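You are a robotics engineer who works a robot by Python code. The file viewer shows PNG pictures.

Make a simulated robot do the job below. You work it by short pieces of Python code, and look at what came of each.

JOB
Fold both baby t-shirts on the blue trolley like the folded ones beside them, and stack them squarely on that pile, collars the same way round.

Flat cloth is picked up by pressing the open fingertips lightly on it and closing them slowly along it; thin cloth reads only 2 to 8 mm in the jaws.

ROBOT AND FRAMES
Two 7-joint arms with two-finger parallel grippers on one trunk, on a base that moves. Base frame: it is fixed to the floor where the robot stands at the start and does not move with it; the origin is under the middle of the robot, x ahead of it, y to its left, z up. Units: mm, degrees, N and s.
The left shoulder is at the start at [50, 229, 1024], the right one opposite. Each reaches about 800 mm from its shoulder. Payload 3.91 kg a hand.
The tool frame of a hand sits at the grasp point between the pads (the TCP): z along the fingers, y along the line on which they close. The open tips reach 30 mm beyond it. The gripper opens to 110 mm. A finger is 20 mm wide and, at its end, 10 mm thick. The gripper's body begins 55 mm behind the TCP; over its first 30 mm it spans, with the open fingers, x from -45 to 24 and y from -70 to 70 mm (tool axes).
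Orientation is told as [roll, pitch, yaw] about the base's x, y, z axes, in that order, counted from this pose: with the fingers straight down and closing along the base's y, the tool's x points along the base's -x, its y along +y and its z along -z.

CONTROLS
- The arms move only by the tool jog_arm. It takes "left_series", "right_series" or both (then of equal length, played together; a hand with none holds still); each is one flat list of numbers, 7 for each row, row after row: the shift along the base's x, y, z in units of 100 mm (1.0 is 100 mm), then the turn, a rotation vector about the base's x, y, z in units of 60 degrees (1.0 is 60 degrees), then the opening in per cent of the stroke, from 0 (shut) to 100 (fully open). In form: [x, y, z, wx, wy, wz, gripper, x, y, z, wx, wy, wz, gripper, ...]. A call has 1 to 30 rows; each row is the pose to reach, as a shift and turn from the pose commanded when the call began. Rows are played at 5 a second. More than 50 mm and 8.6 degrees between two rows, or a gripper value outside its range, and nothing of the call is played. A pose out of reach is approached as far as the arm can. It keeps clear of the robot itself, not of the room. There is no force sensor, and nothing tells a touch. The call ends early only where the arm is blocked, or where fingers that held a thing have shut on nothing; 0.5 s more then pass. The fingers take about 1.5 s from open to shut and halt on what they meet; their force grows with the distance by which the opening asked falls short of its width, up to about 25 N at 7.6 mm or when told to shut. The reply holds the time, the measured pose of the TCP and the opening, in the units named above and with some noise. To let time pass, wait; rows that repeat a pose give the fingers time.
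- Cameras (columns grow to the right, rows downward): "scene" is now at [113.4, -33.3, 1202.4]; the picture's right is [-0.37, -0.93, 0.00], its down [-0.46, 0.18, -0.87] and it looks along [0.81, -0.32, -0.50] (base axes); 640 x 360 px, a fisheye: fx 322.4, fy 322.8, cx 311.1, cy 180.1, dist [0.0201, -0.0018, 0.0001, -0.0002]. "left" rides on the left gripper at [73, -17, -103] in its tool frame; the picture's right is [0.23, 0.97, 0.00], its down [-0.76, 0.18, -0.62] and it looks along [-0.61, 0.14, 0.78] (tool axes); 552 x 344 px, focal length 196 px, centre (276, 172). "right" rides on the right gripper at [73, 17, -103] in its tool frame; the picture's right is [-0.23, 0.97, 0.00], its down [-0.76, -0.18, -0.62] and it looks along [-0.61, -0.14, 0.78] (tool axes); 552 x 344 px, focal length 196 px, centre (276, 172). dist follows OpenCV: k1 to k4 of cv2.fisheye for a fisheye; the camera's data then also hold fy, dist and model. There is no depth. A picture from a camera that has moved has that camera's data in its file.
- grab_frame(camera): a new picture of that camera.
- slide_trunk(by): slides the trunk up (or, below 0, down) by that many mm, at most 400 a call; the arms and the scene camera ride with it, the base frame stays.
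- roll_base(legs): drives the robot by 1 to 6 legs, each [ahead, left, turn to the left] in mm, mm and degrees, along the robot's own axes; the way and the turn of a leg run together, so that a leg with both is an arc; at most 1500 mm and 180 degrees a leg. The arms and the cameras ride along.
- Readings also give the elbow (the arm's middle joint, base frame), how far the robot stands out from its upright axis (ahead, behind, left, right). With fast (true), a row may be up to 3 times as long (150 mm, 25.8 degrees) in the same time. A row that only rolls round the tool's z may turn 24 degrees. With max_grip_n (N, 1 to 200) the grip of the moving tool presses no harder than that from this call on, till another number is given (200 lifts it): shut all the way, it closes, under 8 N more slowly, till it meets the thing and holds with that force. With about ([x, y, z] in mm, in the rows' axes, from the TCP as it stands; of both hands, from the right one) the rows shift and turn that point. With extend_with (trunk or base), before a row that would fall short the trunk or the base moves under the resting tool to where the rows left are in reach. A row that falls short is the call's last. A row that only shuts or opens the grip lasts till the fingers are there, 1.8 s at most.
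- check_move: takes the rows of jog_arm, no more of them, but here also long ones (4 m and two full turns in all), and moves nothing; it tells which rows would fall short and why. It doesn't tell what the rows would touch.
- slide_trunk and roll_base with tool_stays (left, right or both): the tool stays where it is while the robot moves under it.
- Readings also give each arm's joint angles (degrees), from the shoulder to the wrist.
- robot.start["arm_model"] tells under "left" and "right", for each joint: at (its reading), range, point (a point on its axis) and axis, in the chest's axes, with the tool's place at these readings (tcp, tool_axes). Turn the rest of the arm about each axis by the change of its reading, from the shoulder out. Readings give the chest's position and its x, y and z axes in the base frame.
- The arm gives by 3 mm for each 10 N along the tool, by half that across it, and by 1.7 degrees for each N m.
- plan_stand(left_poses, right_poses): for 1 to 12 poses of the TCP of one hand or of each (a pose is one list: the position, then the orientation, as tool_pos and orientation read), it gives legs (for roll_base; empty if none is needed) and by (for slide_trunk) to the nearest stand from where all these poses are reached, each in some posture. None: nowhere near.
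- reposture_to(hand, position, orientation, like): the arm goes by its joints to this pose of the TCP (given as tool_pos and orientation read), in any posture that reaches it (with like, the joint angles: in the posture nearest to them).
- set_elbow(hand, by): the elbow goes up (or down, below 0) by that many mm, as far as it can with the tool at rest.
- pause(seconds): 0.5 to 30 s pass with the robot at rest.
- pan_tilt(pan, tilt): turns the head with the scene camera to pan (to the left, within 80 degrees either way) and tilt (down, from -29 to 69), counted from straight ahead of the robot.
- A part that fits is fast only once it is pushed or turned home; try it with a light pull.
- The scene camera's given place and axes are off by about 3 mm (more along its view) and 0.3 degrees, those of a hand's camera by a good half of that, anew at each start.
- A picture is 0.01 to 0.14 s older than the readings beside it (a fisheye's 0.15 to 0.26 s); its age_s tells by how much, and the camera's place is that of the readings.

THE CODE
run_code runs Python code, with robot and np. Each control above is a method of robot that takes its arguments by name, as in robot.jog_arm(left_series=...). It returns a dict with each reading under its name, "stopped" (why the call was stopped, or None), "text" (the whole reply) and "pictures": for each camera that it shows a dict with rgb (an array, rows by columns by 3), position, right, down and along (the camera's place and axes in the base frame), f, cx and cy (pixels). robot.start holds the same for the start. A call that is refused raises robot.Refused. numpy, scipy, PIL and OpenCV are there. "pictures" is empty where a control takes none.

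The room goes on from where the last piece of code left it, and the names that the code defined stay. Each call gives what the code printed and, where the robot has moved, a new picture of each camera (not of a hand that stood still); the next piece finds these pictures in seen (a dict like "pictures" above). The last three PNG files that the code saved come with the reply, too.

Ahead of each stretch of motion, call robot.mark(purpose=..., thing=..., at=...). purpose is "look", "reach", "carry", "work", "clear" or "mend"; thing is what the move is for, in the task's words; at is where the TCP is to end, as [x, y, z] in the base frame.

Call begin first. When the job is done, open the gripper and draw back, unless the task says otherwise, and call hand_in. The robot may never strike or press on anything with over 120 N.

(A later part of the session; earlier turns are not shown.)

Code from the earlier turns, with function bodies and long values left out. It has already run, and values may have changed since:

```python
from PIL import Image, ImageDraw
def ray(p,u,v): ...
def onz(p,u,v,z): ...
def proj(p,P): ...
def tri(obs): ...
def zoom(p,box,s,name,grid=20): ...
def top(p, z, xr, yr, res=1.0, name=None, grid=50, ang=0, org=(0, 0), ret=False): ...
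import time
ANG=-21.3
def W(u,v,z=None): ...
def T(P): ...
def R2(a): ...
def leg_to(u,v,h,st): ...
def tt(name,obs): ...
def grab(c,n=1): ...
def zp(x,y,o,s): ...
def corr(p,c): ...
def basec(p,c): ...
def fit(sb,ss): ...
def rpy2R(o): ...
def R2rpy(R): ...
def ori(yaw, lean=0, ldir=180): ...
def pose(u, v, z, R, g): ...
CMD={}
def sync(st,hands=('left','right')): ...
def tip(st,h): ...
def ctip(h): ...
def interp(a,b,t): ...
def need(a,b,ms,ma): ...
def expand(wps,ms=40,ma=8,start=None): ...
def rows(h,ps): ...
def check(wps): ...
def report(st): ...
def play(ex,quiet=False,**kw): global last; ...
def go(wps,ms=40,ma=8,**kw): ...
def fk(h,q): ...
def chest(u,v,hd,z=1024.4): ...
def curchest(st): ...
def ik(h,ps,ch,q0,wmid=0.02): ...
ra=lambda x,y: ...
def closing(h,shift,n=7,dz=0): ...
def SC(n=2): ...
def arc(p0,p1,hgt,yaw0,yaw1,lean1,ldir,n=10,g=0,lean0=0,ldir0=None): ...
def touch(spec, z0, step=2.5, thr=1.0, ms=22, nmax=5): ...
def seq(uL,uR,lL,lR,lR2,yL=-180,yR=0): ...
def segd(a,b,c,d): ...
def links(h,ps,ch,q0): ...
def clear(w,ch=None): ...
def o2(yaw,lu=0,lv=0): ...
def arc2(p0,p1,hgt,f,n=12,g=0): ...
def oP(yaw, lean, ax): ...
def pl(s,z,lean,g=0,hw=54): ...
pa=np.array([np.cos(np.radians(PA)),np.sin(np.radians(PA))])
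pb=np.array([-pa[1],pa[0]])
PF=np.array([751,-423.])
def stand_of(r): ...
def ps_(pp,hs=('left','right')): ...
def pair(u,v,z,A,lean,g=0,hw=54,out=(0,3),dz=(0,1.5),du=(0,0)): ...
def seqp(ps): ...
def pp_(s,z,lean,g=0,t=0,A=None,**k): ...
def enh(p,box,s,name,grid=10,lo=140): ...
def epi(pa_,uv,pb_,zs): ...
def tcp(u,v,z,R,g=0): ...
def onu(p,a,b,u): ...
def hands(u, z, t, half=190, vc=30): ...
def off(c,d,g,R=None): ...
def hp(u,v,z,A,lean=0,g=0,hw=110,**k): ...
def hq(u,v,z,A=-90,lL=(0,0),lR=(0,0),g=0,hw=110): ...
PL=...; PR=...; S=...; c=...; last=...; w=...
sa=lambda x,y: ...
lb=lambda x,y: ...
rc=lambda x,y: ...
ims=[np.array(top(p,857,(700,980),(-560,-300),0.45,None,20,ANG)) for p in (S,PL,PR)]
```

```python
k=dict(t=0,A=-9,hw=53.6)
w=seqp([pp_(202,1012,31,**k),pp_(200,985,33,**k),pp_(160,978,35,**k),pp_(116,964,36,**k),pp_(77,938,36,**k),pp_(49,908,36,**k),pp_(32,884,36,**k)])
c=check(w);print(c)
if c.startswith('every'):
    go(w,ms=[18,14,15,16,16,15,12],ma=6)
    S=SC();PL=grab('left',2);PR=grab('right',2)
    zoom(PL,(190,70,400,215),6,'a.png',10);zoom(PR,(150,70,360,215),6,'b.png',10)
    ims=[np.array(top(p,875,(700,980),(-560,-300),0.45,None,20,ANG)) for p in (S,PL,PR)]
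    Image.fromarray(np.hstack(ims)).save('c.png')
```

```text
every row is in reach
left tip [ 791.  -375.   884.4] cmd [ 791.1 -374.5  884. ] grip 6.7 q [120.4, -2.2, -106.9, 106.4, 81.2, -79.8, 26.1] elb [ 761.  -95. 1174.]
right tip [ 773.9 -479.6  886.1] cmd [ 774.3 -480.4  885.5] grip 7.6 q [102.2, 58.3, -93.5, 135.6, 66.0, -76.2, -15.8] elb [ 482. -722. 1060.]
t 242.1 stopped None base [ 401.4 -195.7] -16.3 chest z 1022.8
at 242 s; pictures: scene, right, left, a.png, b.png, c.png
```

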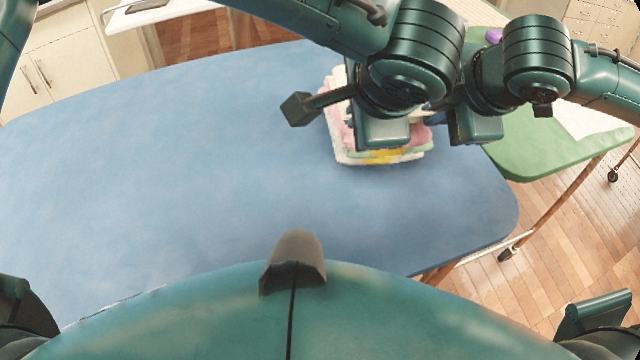

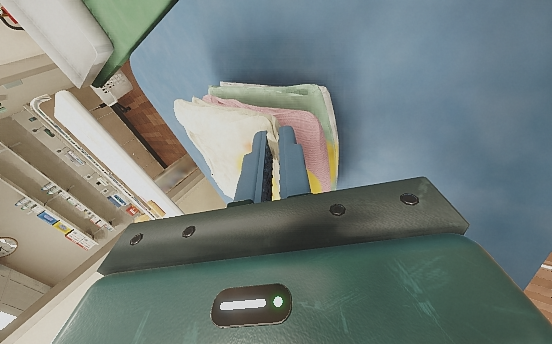

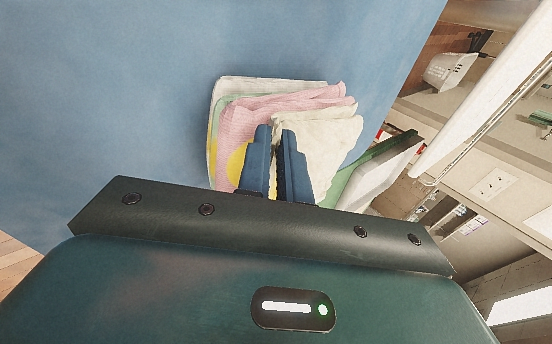

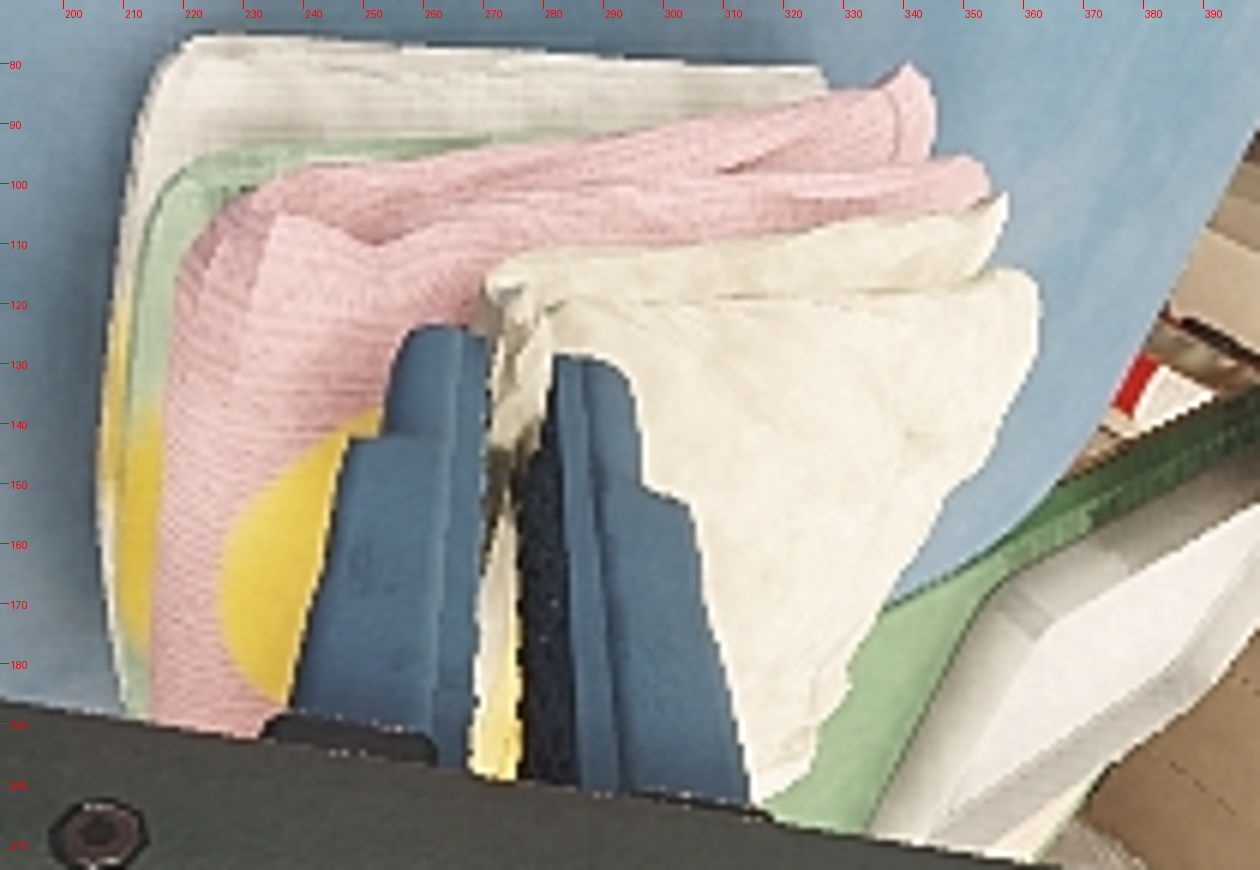

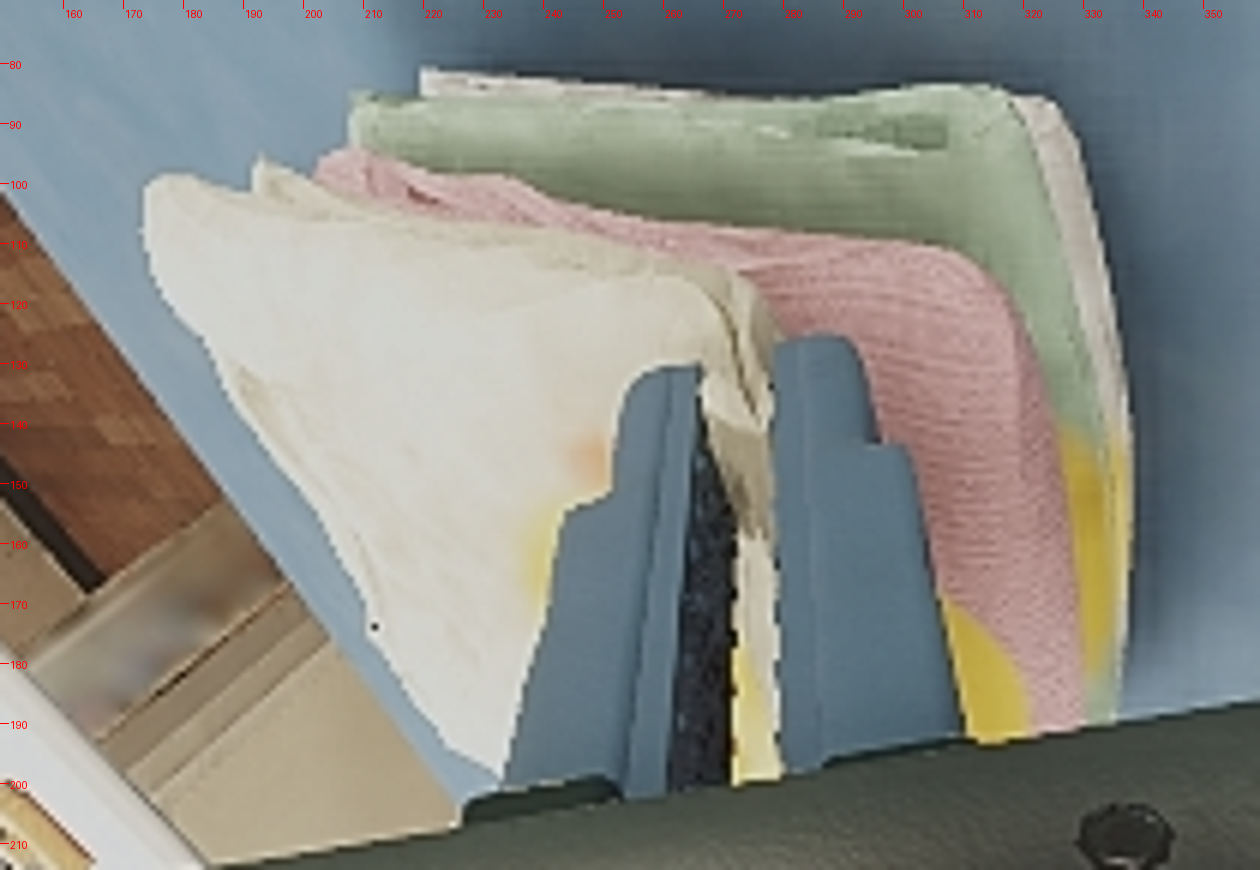

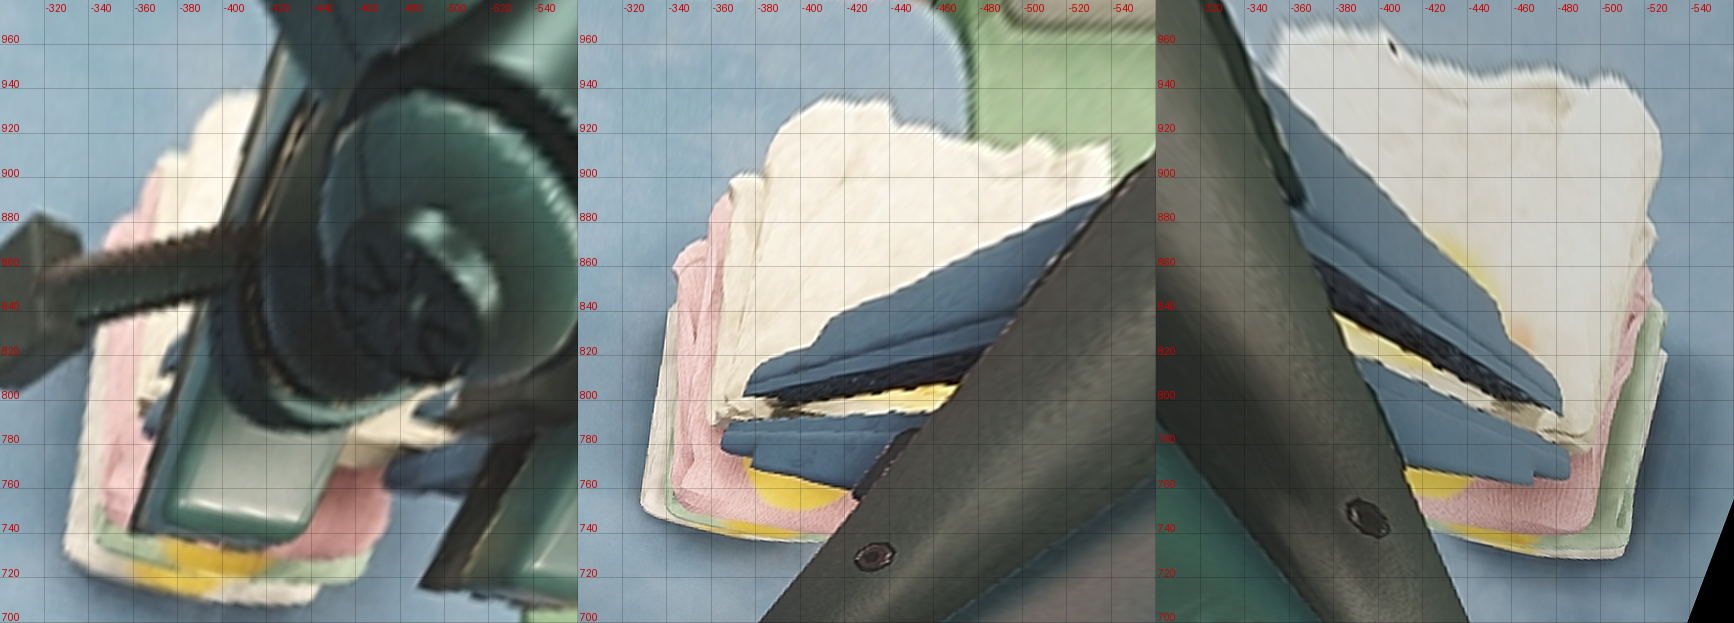

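```python
import inspect
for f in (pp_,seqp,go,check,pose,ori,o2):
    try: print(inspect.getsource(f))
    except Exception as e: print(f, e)
print(CMD)
k=dict(t=2,A=-9,hw=53.6)
w=seqp([pp_(29,878,26,**k),pp_(17,882,14,g=30,**k),pp_(17,882,14,g=30,**k),pp_(-12,887,8,g=32,**k),pp_(-20,935,8,g=34,t=2,A=-9,hw=60)])
print(type(w), w.keys() if isinstance(w,dict) else len(w))
print(w)
```

```text
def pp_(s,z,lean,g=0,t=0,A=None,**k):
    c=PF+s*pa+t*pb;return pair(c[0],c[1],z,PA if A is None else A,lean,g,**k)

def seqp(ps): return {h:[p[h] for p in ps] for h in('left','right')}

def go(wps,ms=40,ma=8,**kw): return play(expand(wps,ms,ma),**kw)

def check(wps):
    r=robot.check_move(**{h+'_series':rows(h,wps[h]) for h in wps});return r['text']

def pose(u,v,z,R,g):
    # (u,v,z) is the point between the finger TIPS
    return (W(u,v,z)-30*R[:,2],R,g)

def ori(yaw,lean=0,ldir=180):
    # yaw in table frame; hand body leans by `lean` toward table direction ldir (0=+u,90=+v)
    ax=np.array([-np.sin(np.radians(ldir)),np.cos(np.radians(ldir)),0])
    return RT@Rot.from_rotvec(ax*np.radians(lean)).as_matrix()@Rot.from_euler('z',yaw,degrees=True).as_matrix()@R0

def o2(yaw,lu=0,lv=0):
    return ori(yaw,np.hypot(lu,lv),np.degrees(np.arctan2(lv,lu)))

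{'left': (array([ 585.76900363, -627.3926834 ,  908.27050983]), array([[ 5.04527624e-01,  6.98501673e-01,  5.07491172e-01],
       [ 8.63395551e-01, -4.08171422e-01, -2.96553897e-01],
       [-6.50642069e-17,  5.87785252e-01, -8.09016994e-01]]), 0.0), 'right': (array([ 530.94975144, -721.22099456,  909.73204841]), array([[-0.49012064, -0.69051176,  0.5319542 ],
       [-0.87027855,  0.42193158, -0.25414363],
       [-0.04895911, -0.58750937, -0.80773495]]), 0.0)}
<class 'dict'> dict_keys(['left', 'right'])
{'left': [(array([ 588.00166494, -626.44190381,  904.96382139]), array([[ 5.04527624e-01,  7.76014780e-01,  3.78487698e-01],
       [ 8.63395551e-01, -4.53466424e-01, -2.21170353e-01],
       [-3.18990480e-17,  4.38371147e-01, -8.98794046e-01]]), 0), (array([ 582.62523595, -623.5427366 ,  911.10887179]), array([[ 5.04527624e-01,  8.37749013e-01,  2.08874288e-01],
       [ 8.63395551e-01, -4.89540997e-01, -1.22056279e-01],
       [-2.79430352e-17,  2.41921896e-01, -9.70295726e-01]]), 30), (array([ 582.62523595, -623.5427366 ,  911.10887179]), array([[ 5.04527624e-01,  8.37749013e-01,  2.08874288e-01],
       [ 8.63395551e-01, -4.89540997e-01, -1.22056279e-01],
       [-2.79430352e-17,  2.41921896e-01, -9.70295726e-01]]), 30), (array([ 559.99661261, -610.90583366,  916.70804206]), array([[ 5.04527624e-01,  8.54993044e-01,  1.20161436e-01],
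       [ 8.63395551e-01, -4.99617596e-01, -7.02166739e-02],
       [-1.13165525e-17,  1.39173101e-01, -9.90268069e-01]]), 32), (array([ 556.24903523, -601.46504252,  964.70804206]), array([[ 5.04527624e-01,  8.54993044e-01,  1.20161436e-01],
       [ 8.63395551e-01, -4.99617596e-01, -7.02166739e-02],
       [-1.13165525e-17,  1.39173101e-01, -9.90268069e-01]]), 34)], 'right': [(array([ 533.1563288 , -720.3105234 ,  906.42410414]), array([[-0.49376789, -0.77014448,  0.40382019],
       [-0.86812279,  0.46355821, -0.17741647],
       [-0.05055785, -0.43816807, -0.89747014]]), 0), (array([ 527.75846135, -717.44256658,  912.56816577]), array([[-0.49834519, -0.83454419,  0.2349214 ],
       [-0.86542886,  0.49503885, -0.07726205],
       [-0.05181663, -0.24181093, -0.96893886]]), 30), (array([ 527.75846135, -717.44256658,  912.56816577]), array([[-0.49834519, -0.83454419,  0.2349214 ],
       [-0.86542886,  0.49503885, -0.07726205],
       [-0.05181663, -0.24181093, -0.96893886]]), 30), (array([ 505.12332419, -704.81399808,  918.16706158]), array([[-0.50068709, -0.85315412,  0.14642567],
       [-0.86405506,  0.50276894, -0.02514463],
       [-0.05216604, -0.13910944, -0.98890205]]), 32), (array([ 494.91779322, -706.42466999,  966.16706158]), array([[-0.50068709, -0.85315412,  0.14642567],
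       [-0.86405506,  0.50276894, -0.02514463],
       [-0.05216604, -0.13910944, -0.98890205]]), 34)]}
at 242 s; pictures: none, as the robot has not moved
```

```python
ps=SC(3);pl=grab('left',2);pr=grab('right',2)
zoom(ps,(0,0,640,360),2,'s.png',grid=40)
im=np.hstack([pl['rgb'],pr['rgb']]);Image.fromarray(im).resize((1656,516)).save('h.png')
top(ps,885,(700,1000),(-560,-300),0.4,'t.png',50,ANG);
```

```text
at 242 s; pictures: s.png, h.png, t.png
```

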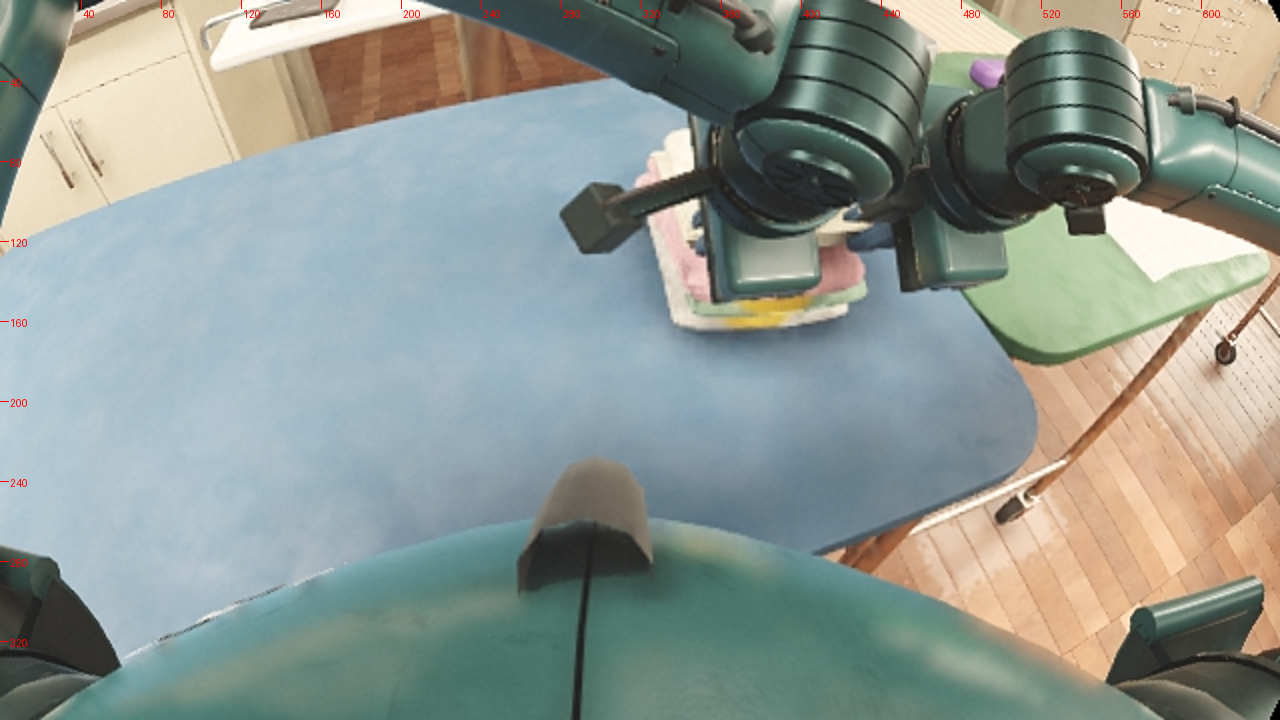

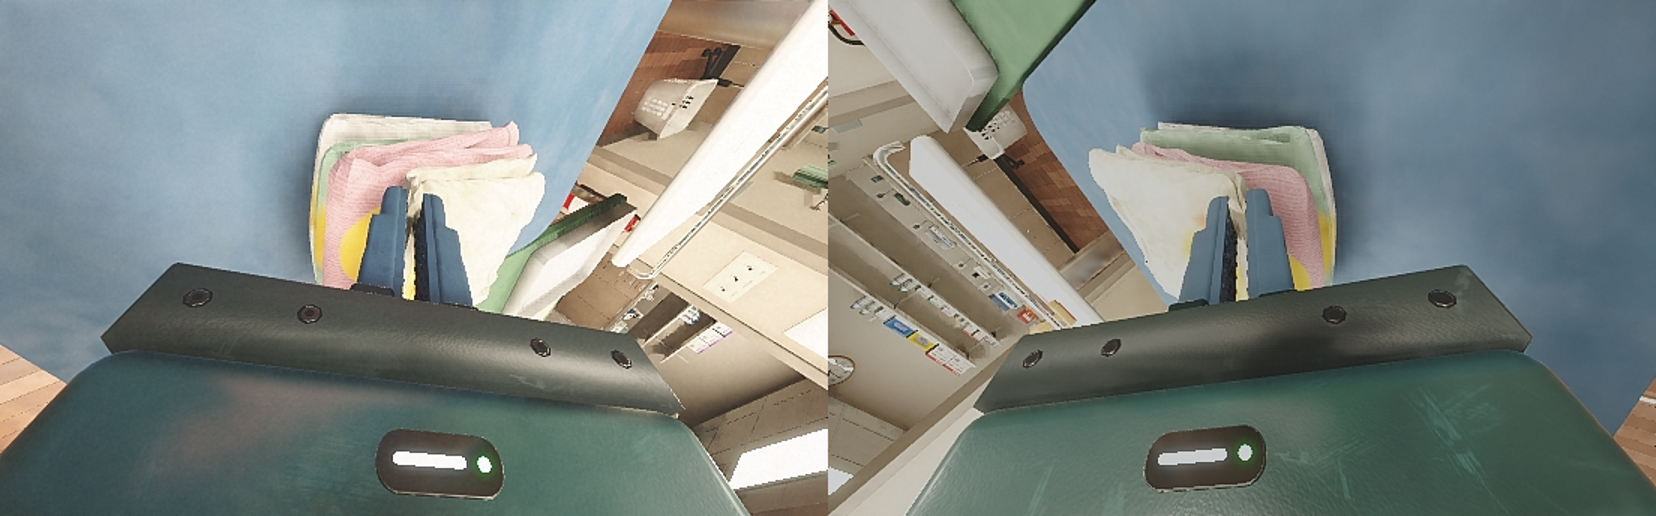

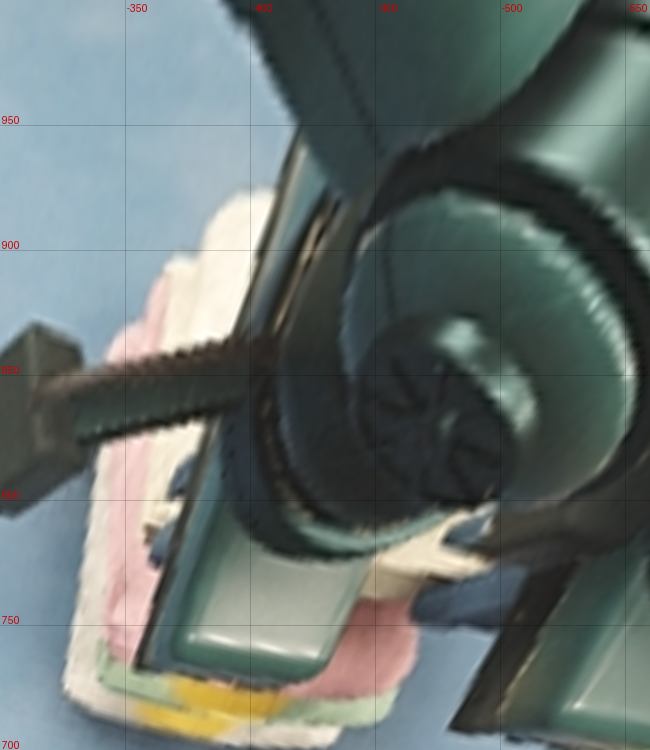

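```python
k=dict(t=2,A=-9,hw=53.6)
w=seqp([pp_(29,878,26,**k),pp_(17,882,14,g=30,**k),pp_(17,882,14,g=30,**k),pp_(-12,887,8,g=32,**k),pp_(-20,935,8,g=34,t=2,A=-9,hw=60)])
w['left'].append(pose(800,-250,985,ori(-90,10,180),50))
w['right'].append(pose(760,-520,1010,ori(75,10,180),50))
c=check(w);print(c)
if c.lower().startswith('every') or 'every' in c[:60].lower():
    robot.mark(purpose="clear",thing="white baby t-shirt on the pile",at=[float(x) for x in w['left'][-1][0]])
    go(w,ms=[10,6,10,10,25,35])
    ps=SC(3);pl=grab('left',2);pr=grab('right',2)
    zoom(ps,(280,30,480,190),5,'s.png',grid=20)
```

```text
every row is in reach
left tip [ 799.8 -249.8  985.6] cmd [ 800. -250.  985.] grip 50.1 q [122.0, 24.9, -92.7, 105.2, 110.8, -94.0, 6.0] elb [ 779.   49. 1177.]
right tip [ 759.8 -519.5 1010.1] cmd [ 760. -520. 1010.] grip 50.1 q [116.8, 50.1, -85.8, 104.5, 107.3, -101.4, -34.0] elb [ 504. -698. 1122.]
t 245.6 stopped None base [ 401.4 -195.7] -16.3 chest z 1024.2
at 246 s; pictures: scene, right, left, s.png
```

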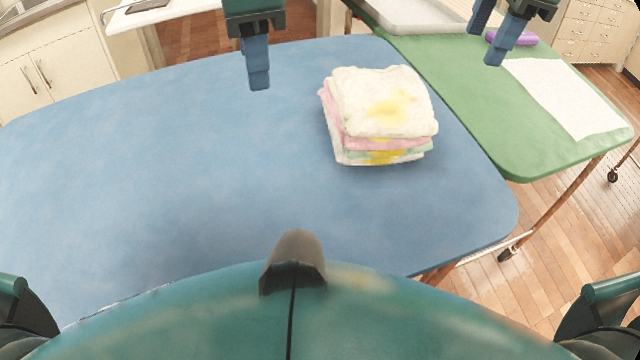

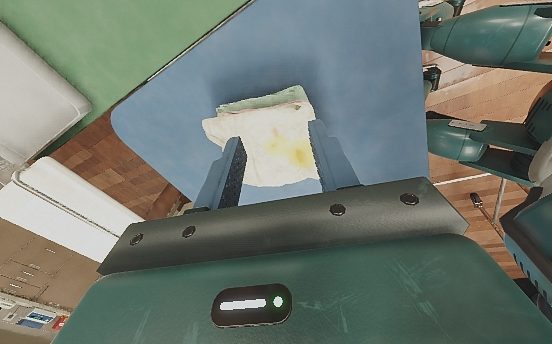

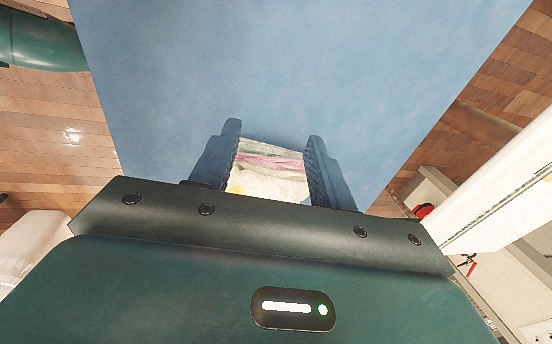

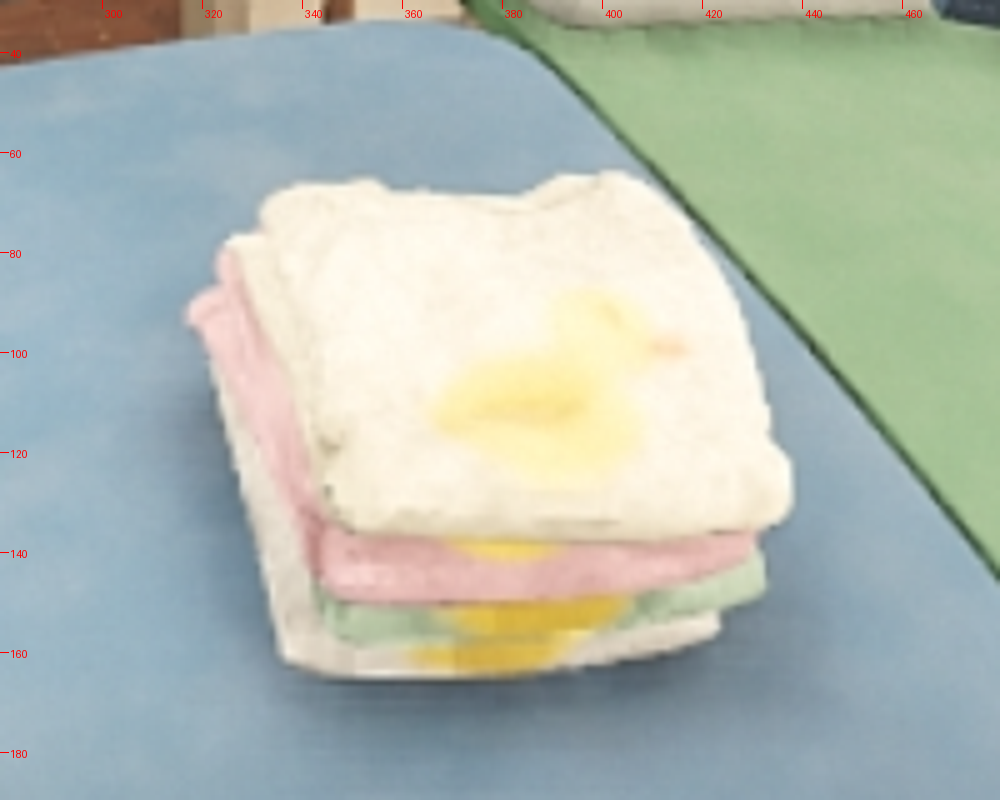

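```python
pl=grab('left',4);pr=grab('right',4);ps=SC(4)
zoom(pr,(190,70,340,200),7,'r.png',grid=10)
zoom(pl,(215,115,335,215),8,'l.png',grid=10)
enh(ps,(305,50,450,175),7,'s.png',grid=10,lo=120)
for p in (ps,pl,pr): print(T(np.array(p['position'])).round(0))
```

```text
[ 493. -227. 1172.]
[ 758. -177. 1114.]
[ 702. -587. 1136.]
at 246 s; pictures: r.png, l.png, s.png
```

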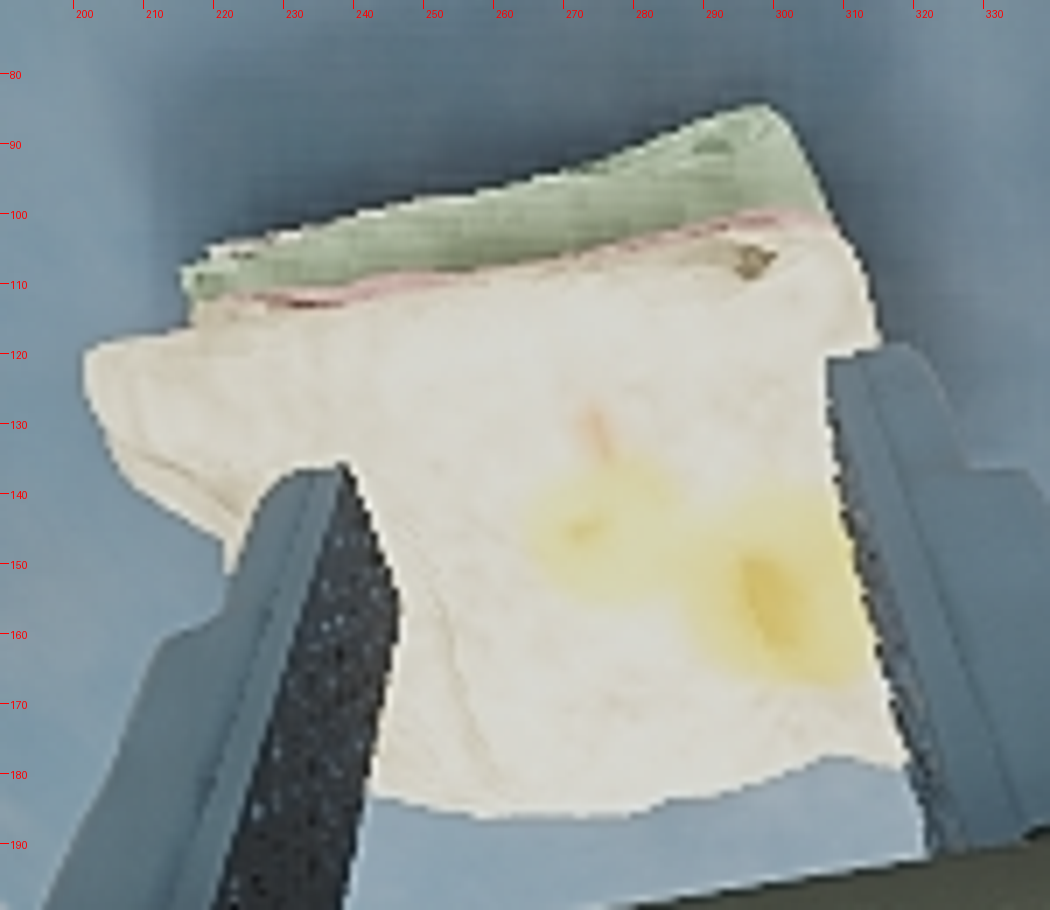

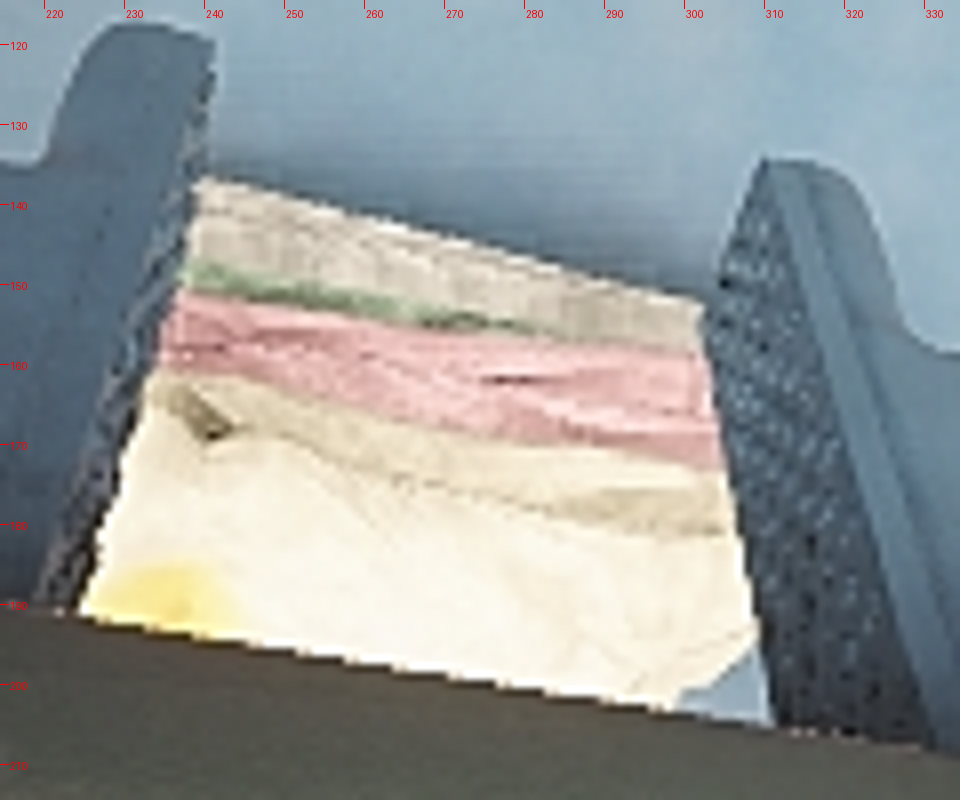

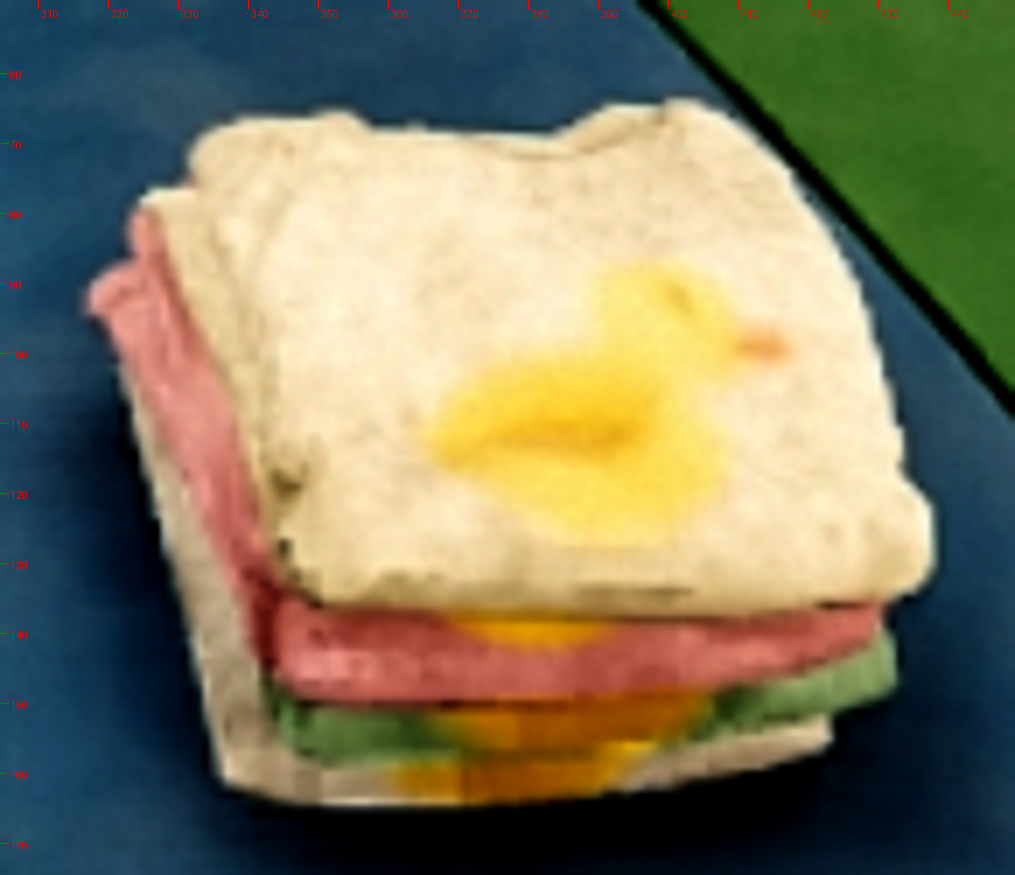

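```python
tt('beak',[(ps,413,99),(pr,274.7,131)])
tt('eye',[(ps,401.7,91.5),(pr,272.5,145)])
tt('wing',[(ps,386,111),(pr,299,156)])
tt('left dent',[(ps,345,118),(pl,240,167)])
tt('near right corner',[(ps,437,127),(pr,308,102)])
tt('far right corner',[(ps,403,64),(pr,202,120)])
from PIL import Image
a=top(ps,892,(720,980),(-560,-320),0.5,None,25,ANG)
b=top(pr,892,(720,980),(-560,-320),0.5,None,25,ANG)
c=top(pl,892,(720,980),(-560,-320),0.5,None,25,ANG)
im=Image.new('RGB',(a.width*3,a.height));[im.paste(x,(i*a.width,0)) for i,x in enumerate((c,a,b))]
d=ImageDraw.Draw(im)
cs=[PF+s*pa+t*pb for s,t in((0,71.5),(175,71.5),(175,-71.5),(0,-71.5),(0,71.5))]
for i in range(3):
    d.line([(i*a.width+(-320-p[1])/0.5,(980-p[0])/0.5) for p in cs],fill=(0,0,255))
im.save('t.png')
```

```text
beak [ 806.2 -472.4  891.1] [2.7 2.7]
eye [ 816.7 -457.   899.8] [2.8 2.8]
wing [ 790.7 -419.   892.3] [3.6 3.6]
left dent [ 786.8 -357.6  890.2] [2.5 2.5]
near right corner [ 751.1 -486.5  878.9] [0.3 0.3]
far right corner [ 919.5 -524.6  870.9] [1.9 1.9]
at 246 s; pictures: t.png
```

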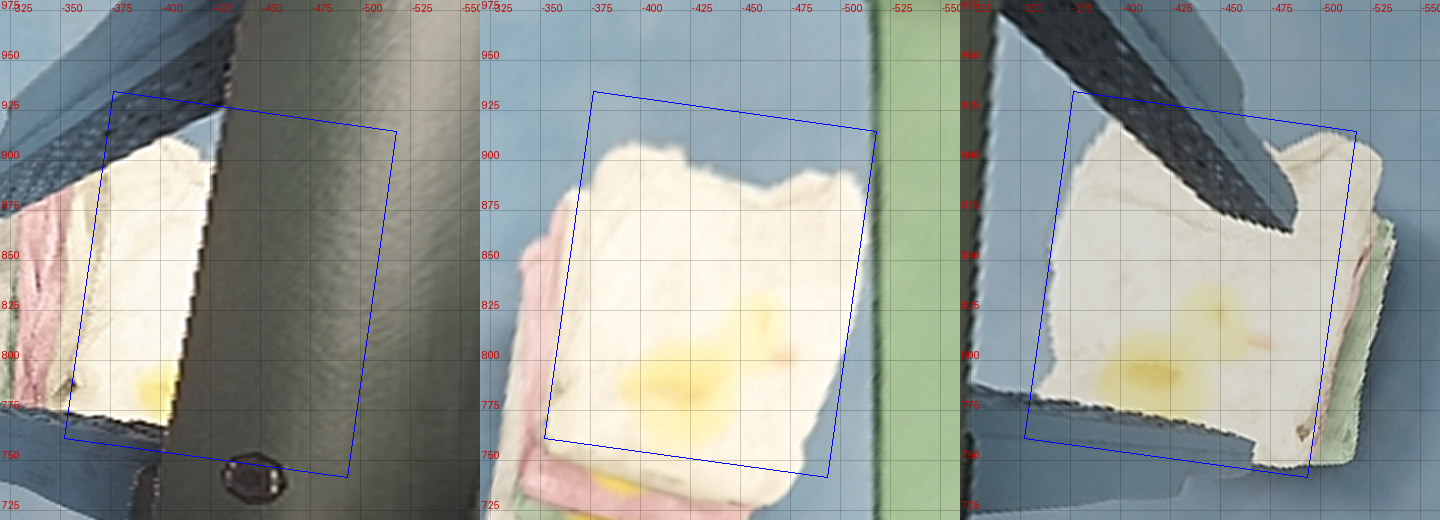

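```python
def pat(z,lu=-4,out=13,tt_=34,s=62,g=50):
    cl=PF+s*pa+(tt_-2)*pb;cr=PF+s*pa+(-tt_-2)*pb
    return {'left':pose(cl[0],cl[1],z,o2(-99,lu+2,out),g),'right':pose(cr[0],cr[1],z+2.5,o2(81,lu-2,-out),g)}
for lu in (-2,-5,-9):
    w=seqp([pat(925,lu),pat(872,lu),pat(872,lu),pat(925,lu)])
    print(lu,check(w))
p=pat(872,-4)
for h in p:
    P,R,g=p[h]
    print(h,'tips',[T(P+30*R[:,2]+sg*(g/2+5)*R[:,1]).round(0) for sg in(1,-1)],'inner body',[T(P-d*R[:,2]-45*R[:,0]).round(0) for d in(55,85,150)])
```

```text
-2 every row is in reach
-5 every row is in reach
-9 every row is in reach
left tips [array([ 846., -404.,  874.]), array([ 787., -395.,  870.])] inner body [array([ 807., -424.,  965.]), array([ 806., -417.,  994.]), array([ 803., -403., 1057.])]
right tips [array([ 778., -462.,  872.]), array([ 837., -472.,  877.])] inner body [array([ 805., -443.,  968.]), array([ 802., -450.,  997.]), array([ 795., -464., 1060.])]
at 246 s; pictures: scene
```

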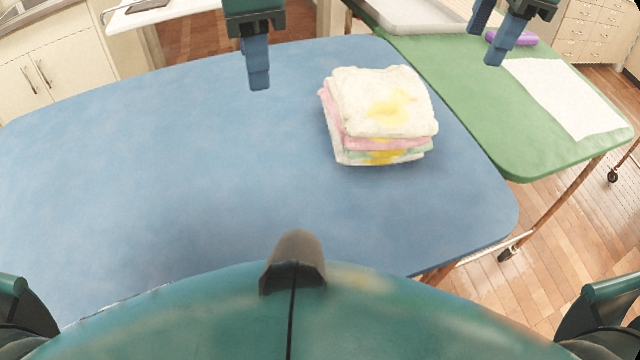

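```python
kk=dict(lu=-3,out=15,tt_=35)
w=seqp([pat(930,**kk),pat(893,**kk),pat(872,**kk),pat(872,**kk)])
w2=seqp([pat(905,**kk),pat(940,**kk)])
w2['left'].append(pose(790,-320,1025,o2(-99,-6,12),90))
w2['right'].append(pose(760,-520,1030,o2(78,-8,-10),90))
c=check({h:w[h]+w2[h] for h in w});print(c)
if c.startswith('every'):
    robot.mark(purpose="work",thing="press the pile of folded t-shirts flat",at=[float(x) for x in w['left'][-1][0]])
    go(w,ms=[35,19,7,7])
    pl0=grab('left');pr0=grab('right')
    if not last['stopped']:
        robot.mark(purpose="clear",thing="pile of folded t-shirts",at=[float(x) for x in w2['left'][-1][0]])
        go(w2,ms=[12,20,35])
    ps=SC(4);pl=grab('left',3);pr=grab('right',3)
    enh(ps,(305,50,450,175),7,'s.png',grid=10,lo=120)
    Image.fromarray(np.hstack([pl0['rgb'],pr0['rgb']])).resize((1656,516)).save('h.png')
```

```text
every row is in reach
left tip [ 816.4 -399.4  872.9] cmd [ 817.  -398.9  872. ] grip 50.1 q [103.4, 9.9, -95.3, 87.6, 101.5, -72.6, -5.8] elb [ 809.  -42. 1093.]
right tip [ 807.  -467.7  875.6] cmd [ 807.2 -468.3  874.5] grip 50.4 q [99.0, 46.4, -90.4, 100.7, 106.0, -81.5, -42.7] elb [ 541. -695. 1059.]
t 248.0 stopped None base [ 401.4 -195.7] -16.3 chest z 1023.2
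left tip [ 789.4 -319.6 1025.4] cmd [ 790. -320. 1025.] grip 89.9 q [120.3, 19.5, -86.0, 95.9, 113.0, -88.9, -3.3] elb [ 782.   19. 1176.]
right tip [ 759.6 -519.  1031. ] cmd [ 760. -520. 1030.] grip 89.9 q [115.9, 51.4, -83.0, 98.3, 114.7, -101.4, -40.7] elb [ 499. -703. 1118.]
t 251.6 stopped None base [ 401.4 -195.8] -16.3 chest z 1024.1
at 252 s; pictures: scene, right, left, s.png, h.png
```

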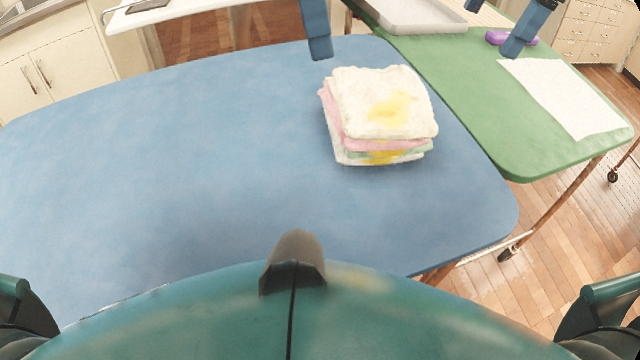

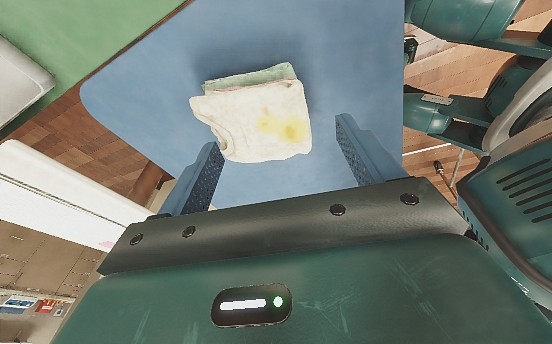

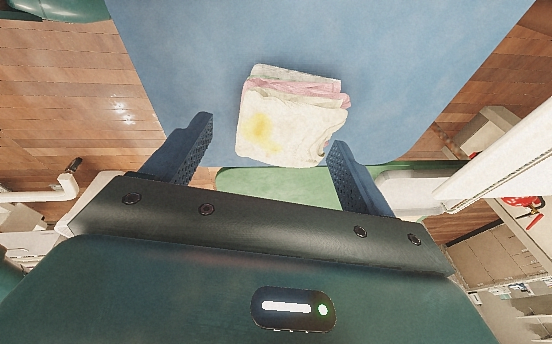

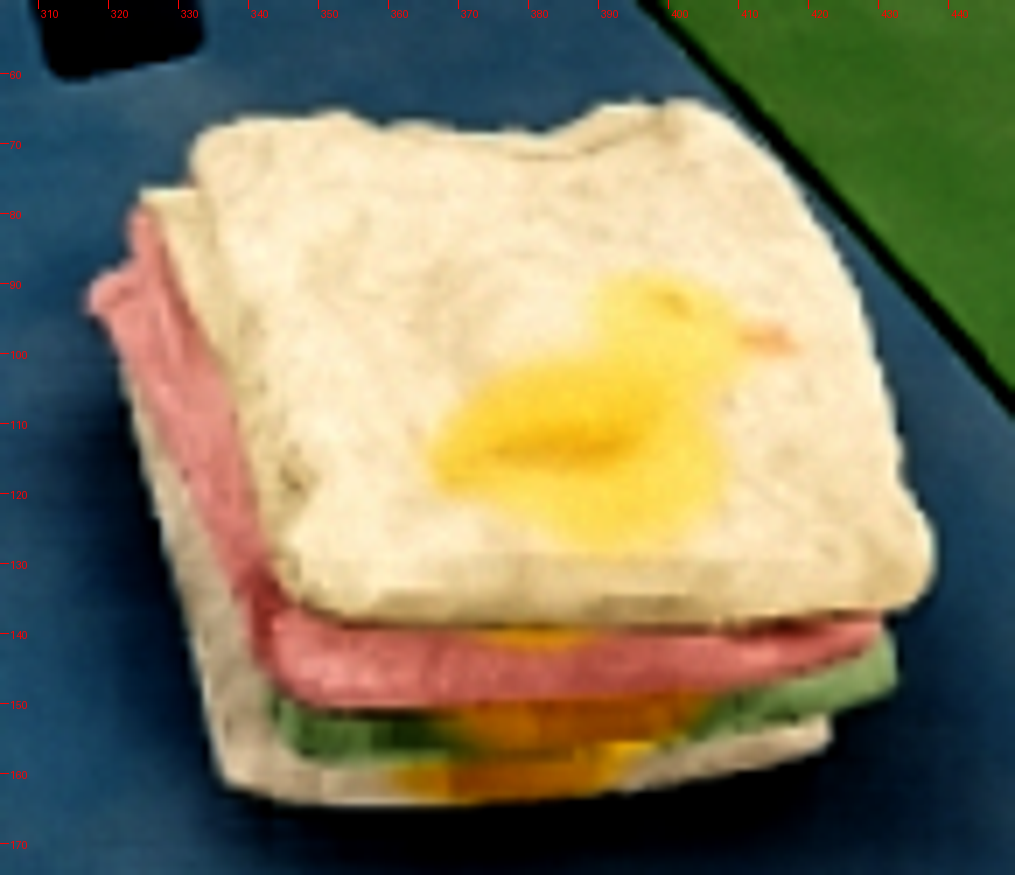

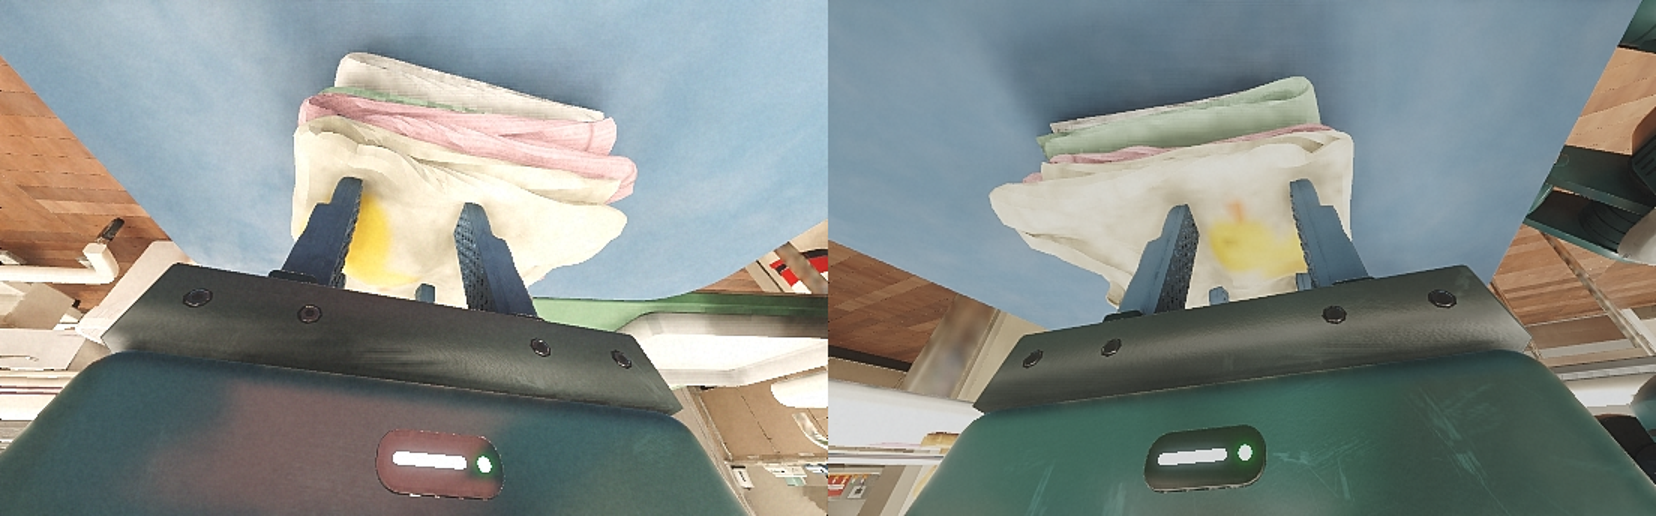

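```python
a=top(ps,883,(700,980),(-570,-310),0.55,None,25,ANG)
b=top(pr,883,(700,980),(-570,-310),0.55,None,25,ANG)
c=top(pl,883,(700,980),(-570,-310),0.55,None,25,ANG)
im=Image.new('RGB',(a.width*3,a.height));[im.paste(x,(i*a.width,0)) for i,x in enumerate((c,a,b))]
d=ImageDraw.Draw(im)
for i in range(3):
    d.line([(i*a.width+(-310-p[1])/0.55,(980-p[0])/0.55) for p in cs],fill=(0,0,255))
im.save('t.png')
zoom(pl,(225,55,365,180),7,'l.png',grid=10)
zoom(pr,(180,52,325,172),7,'r.png',grid=10)
```

```text
at 252 s; pictures: t.png, l.png, r.png
```

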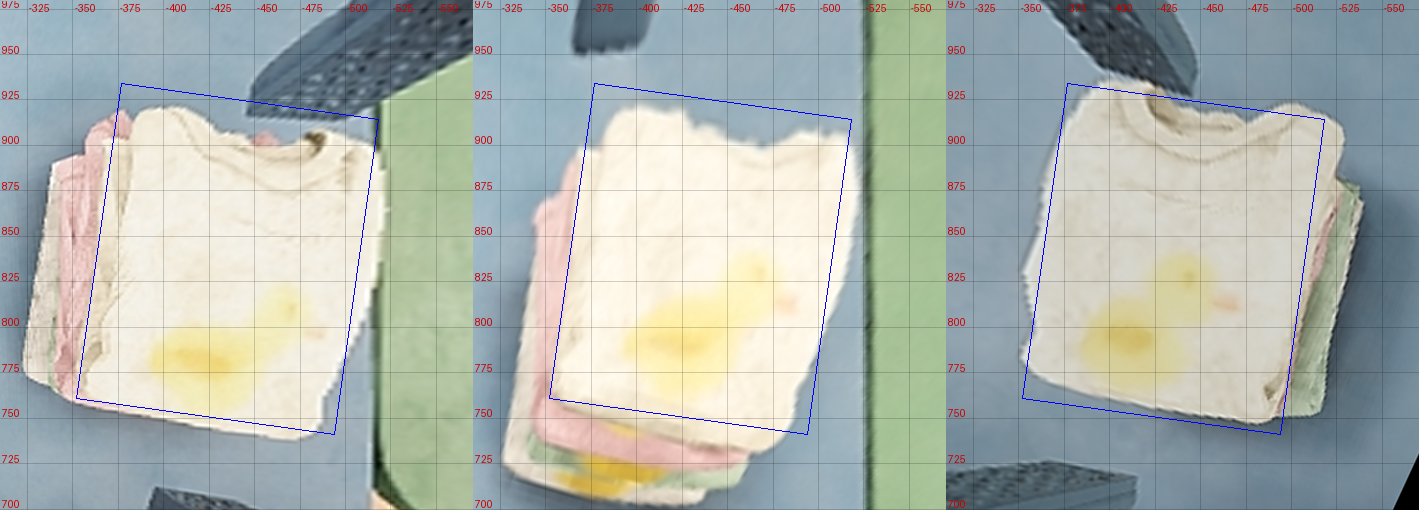

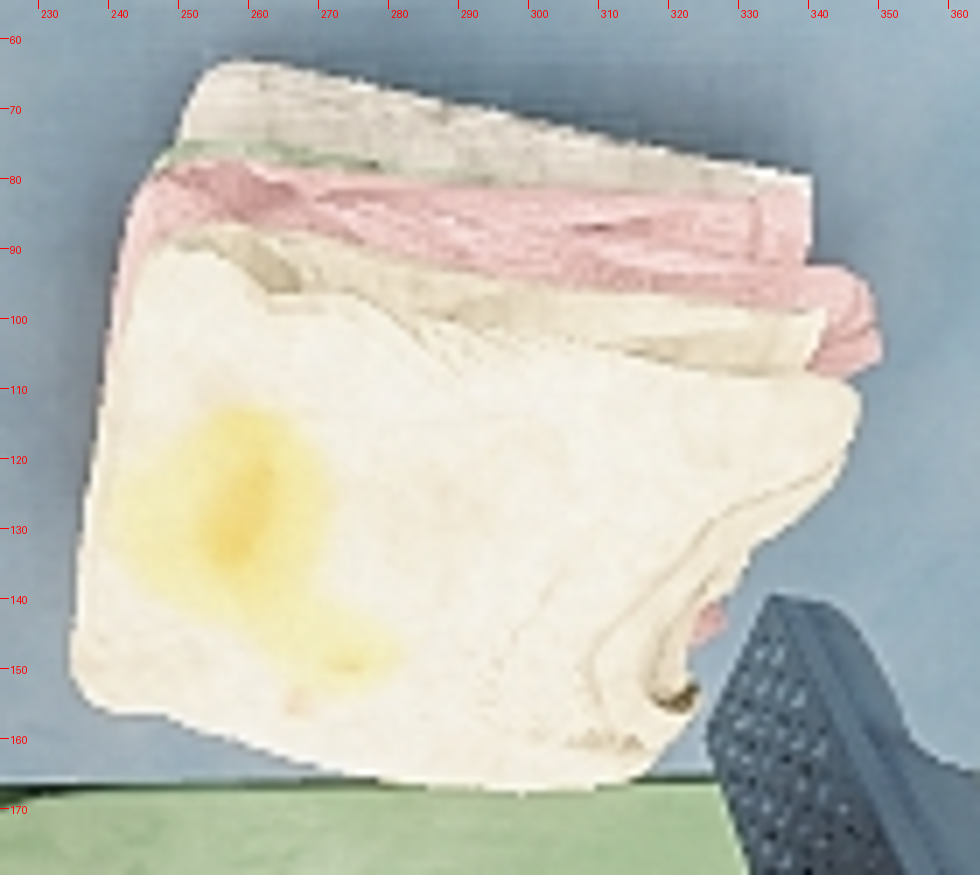

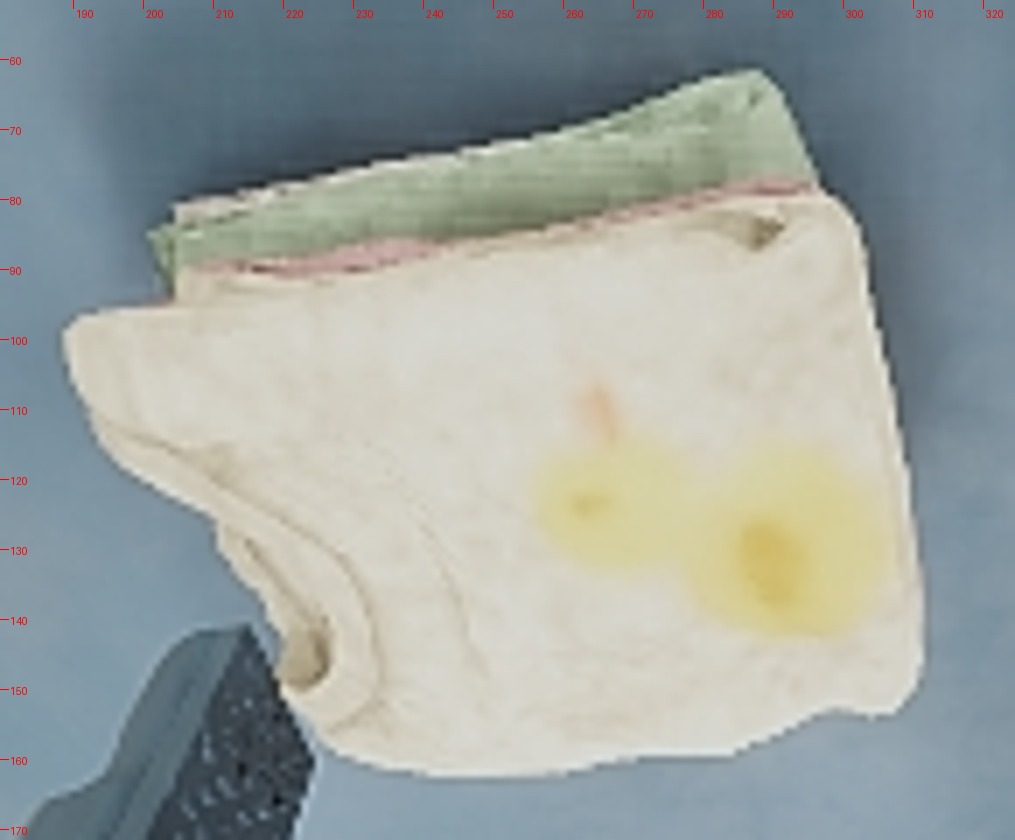

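Request:
hand_in()

```text
Handed in.
```

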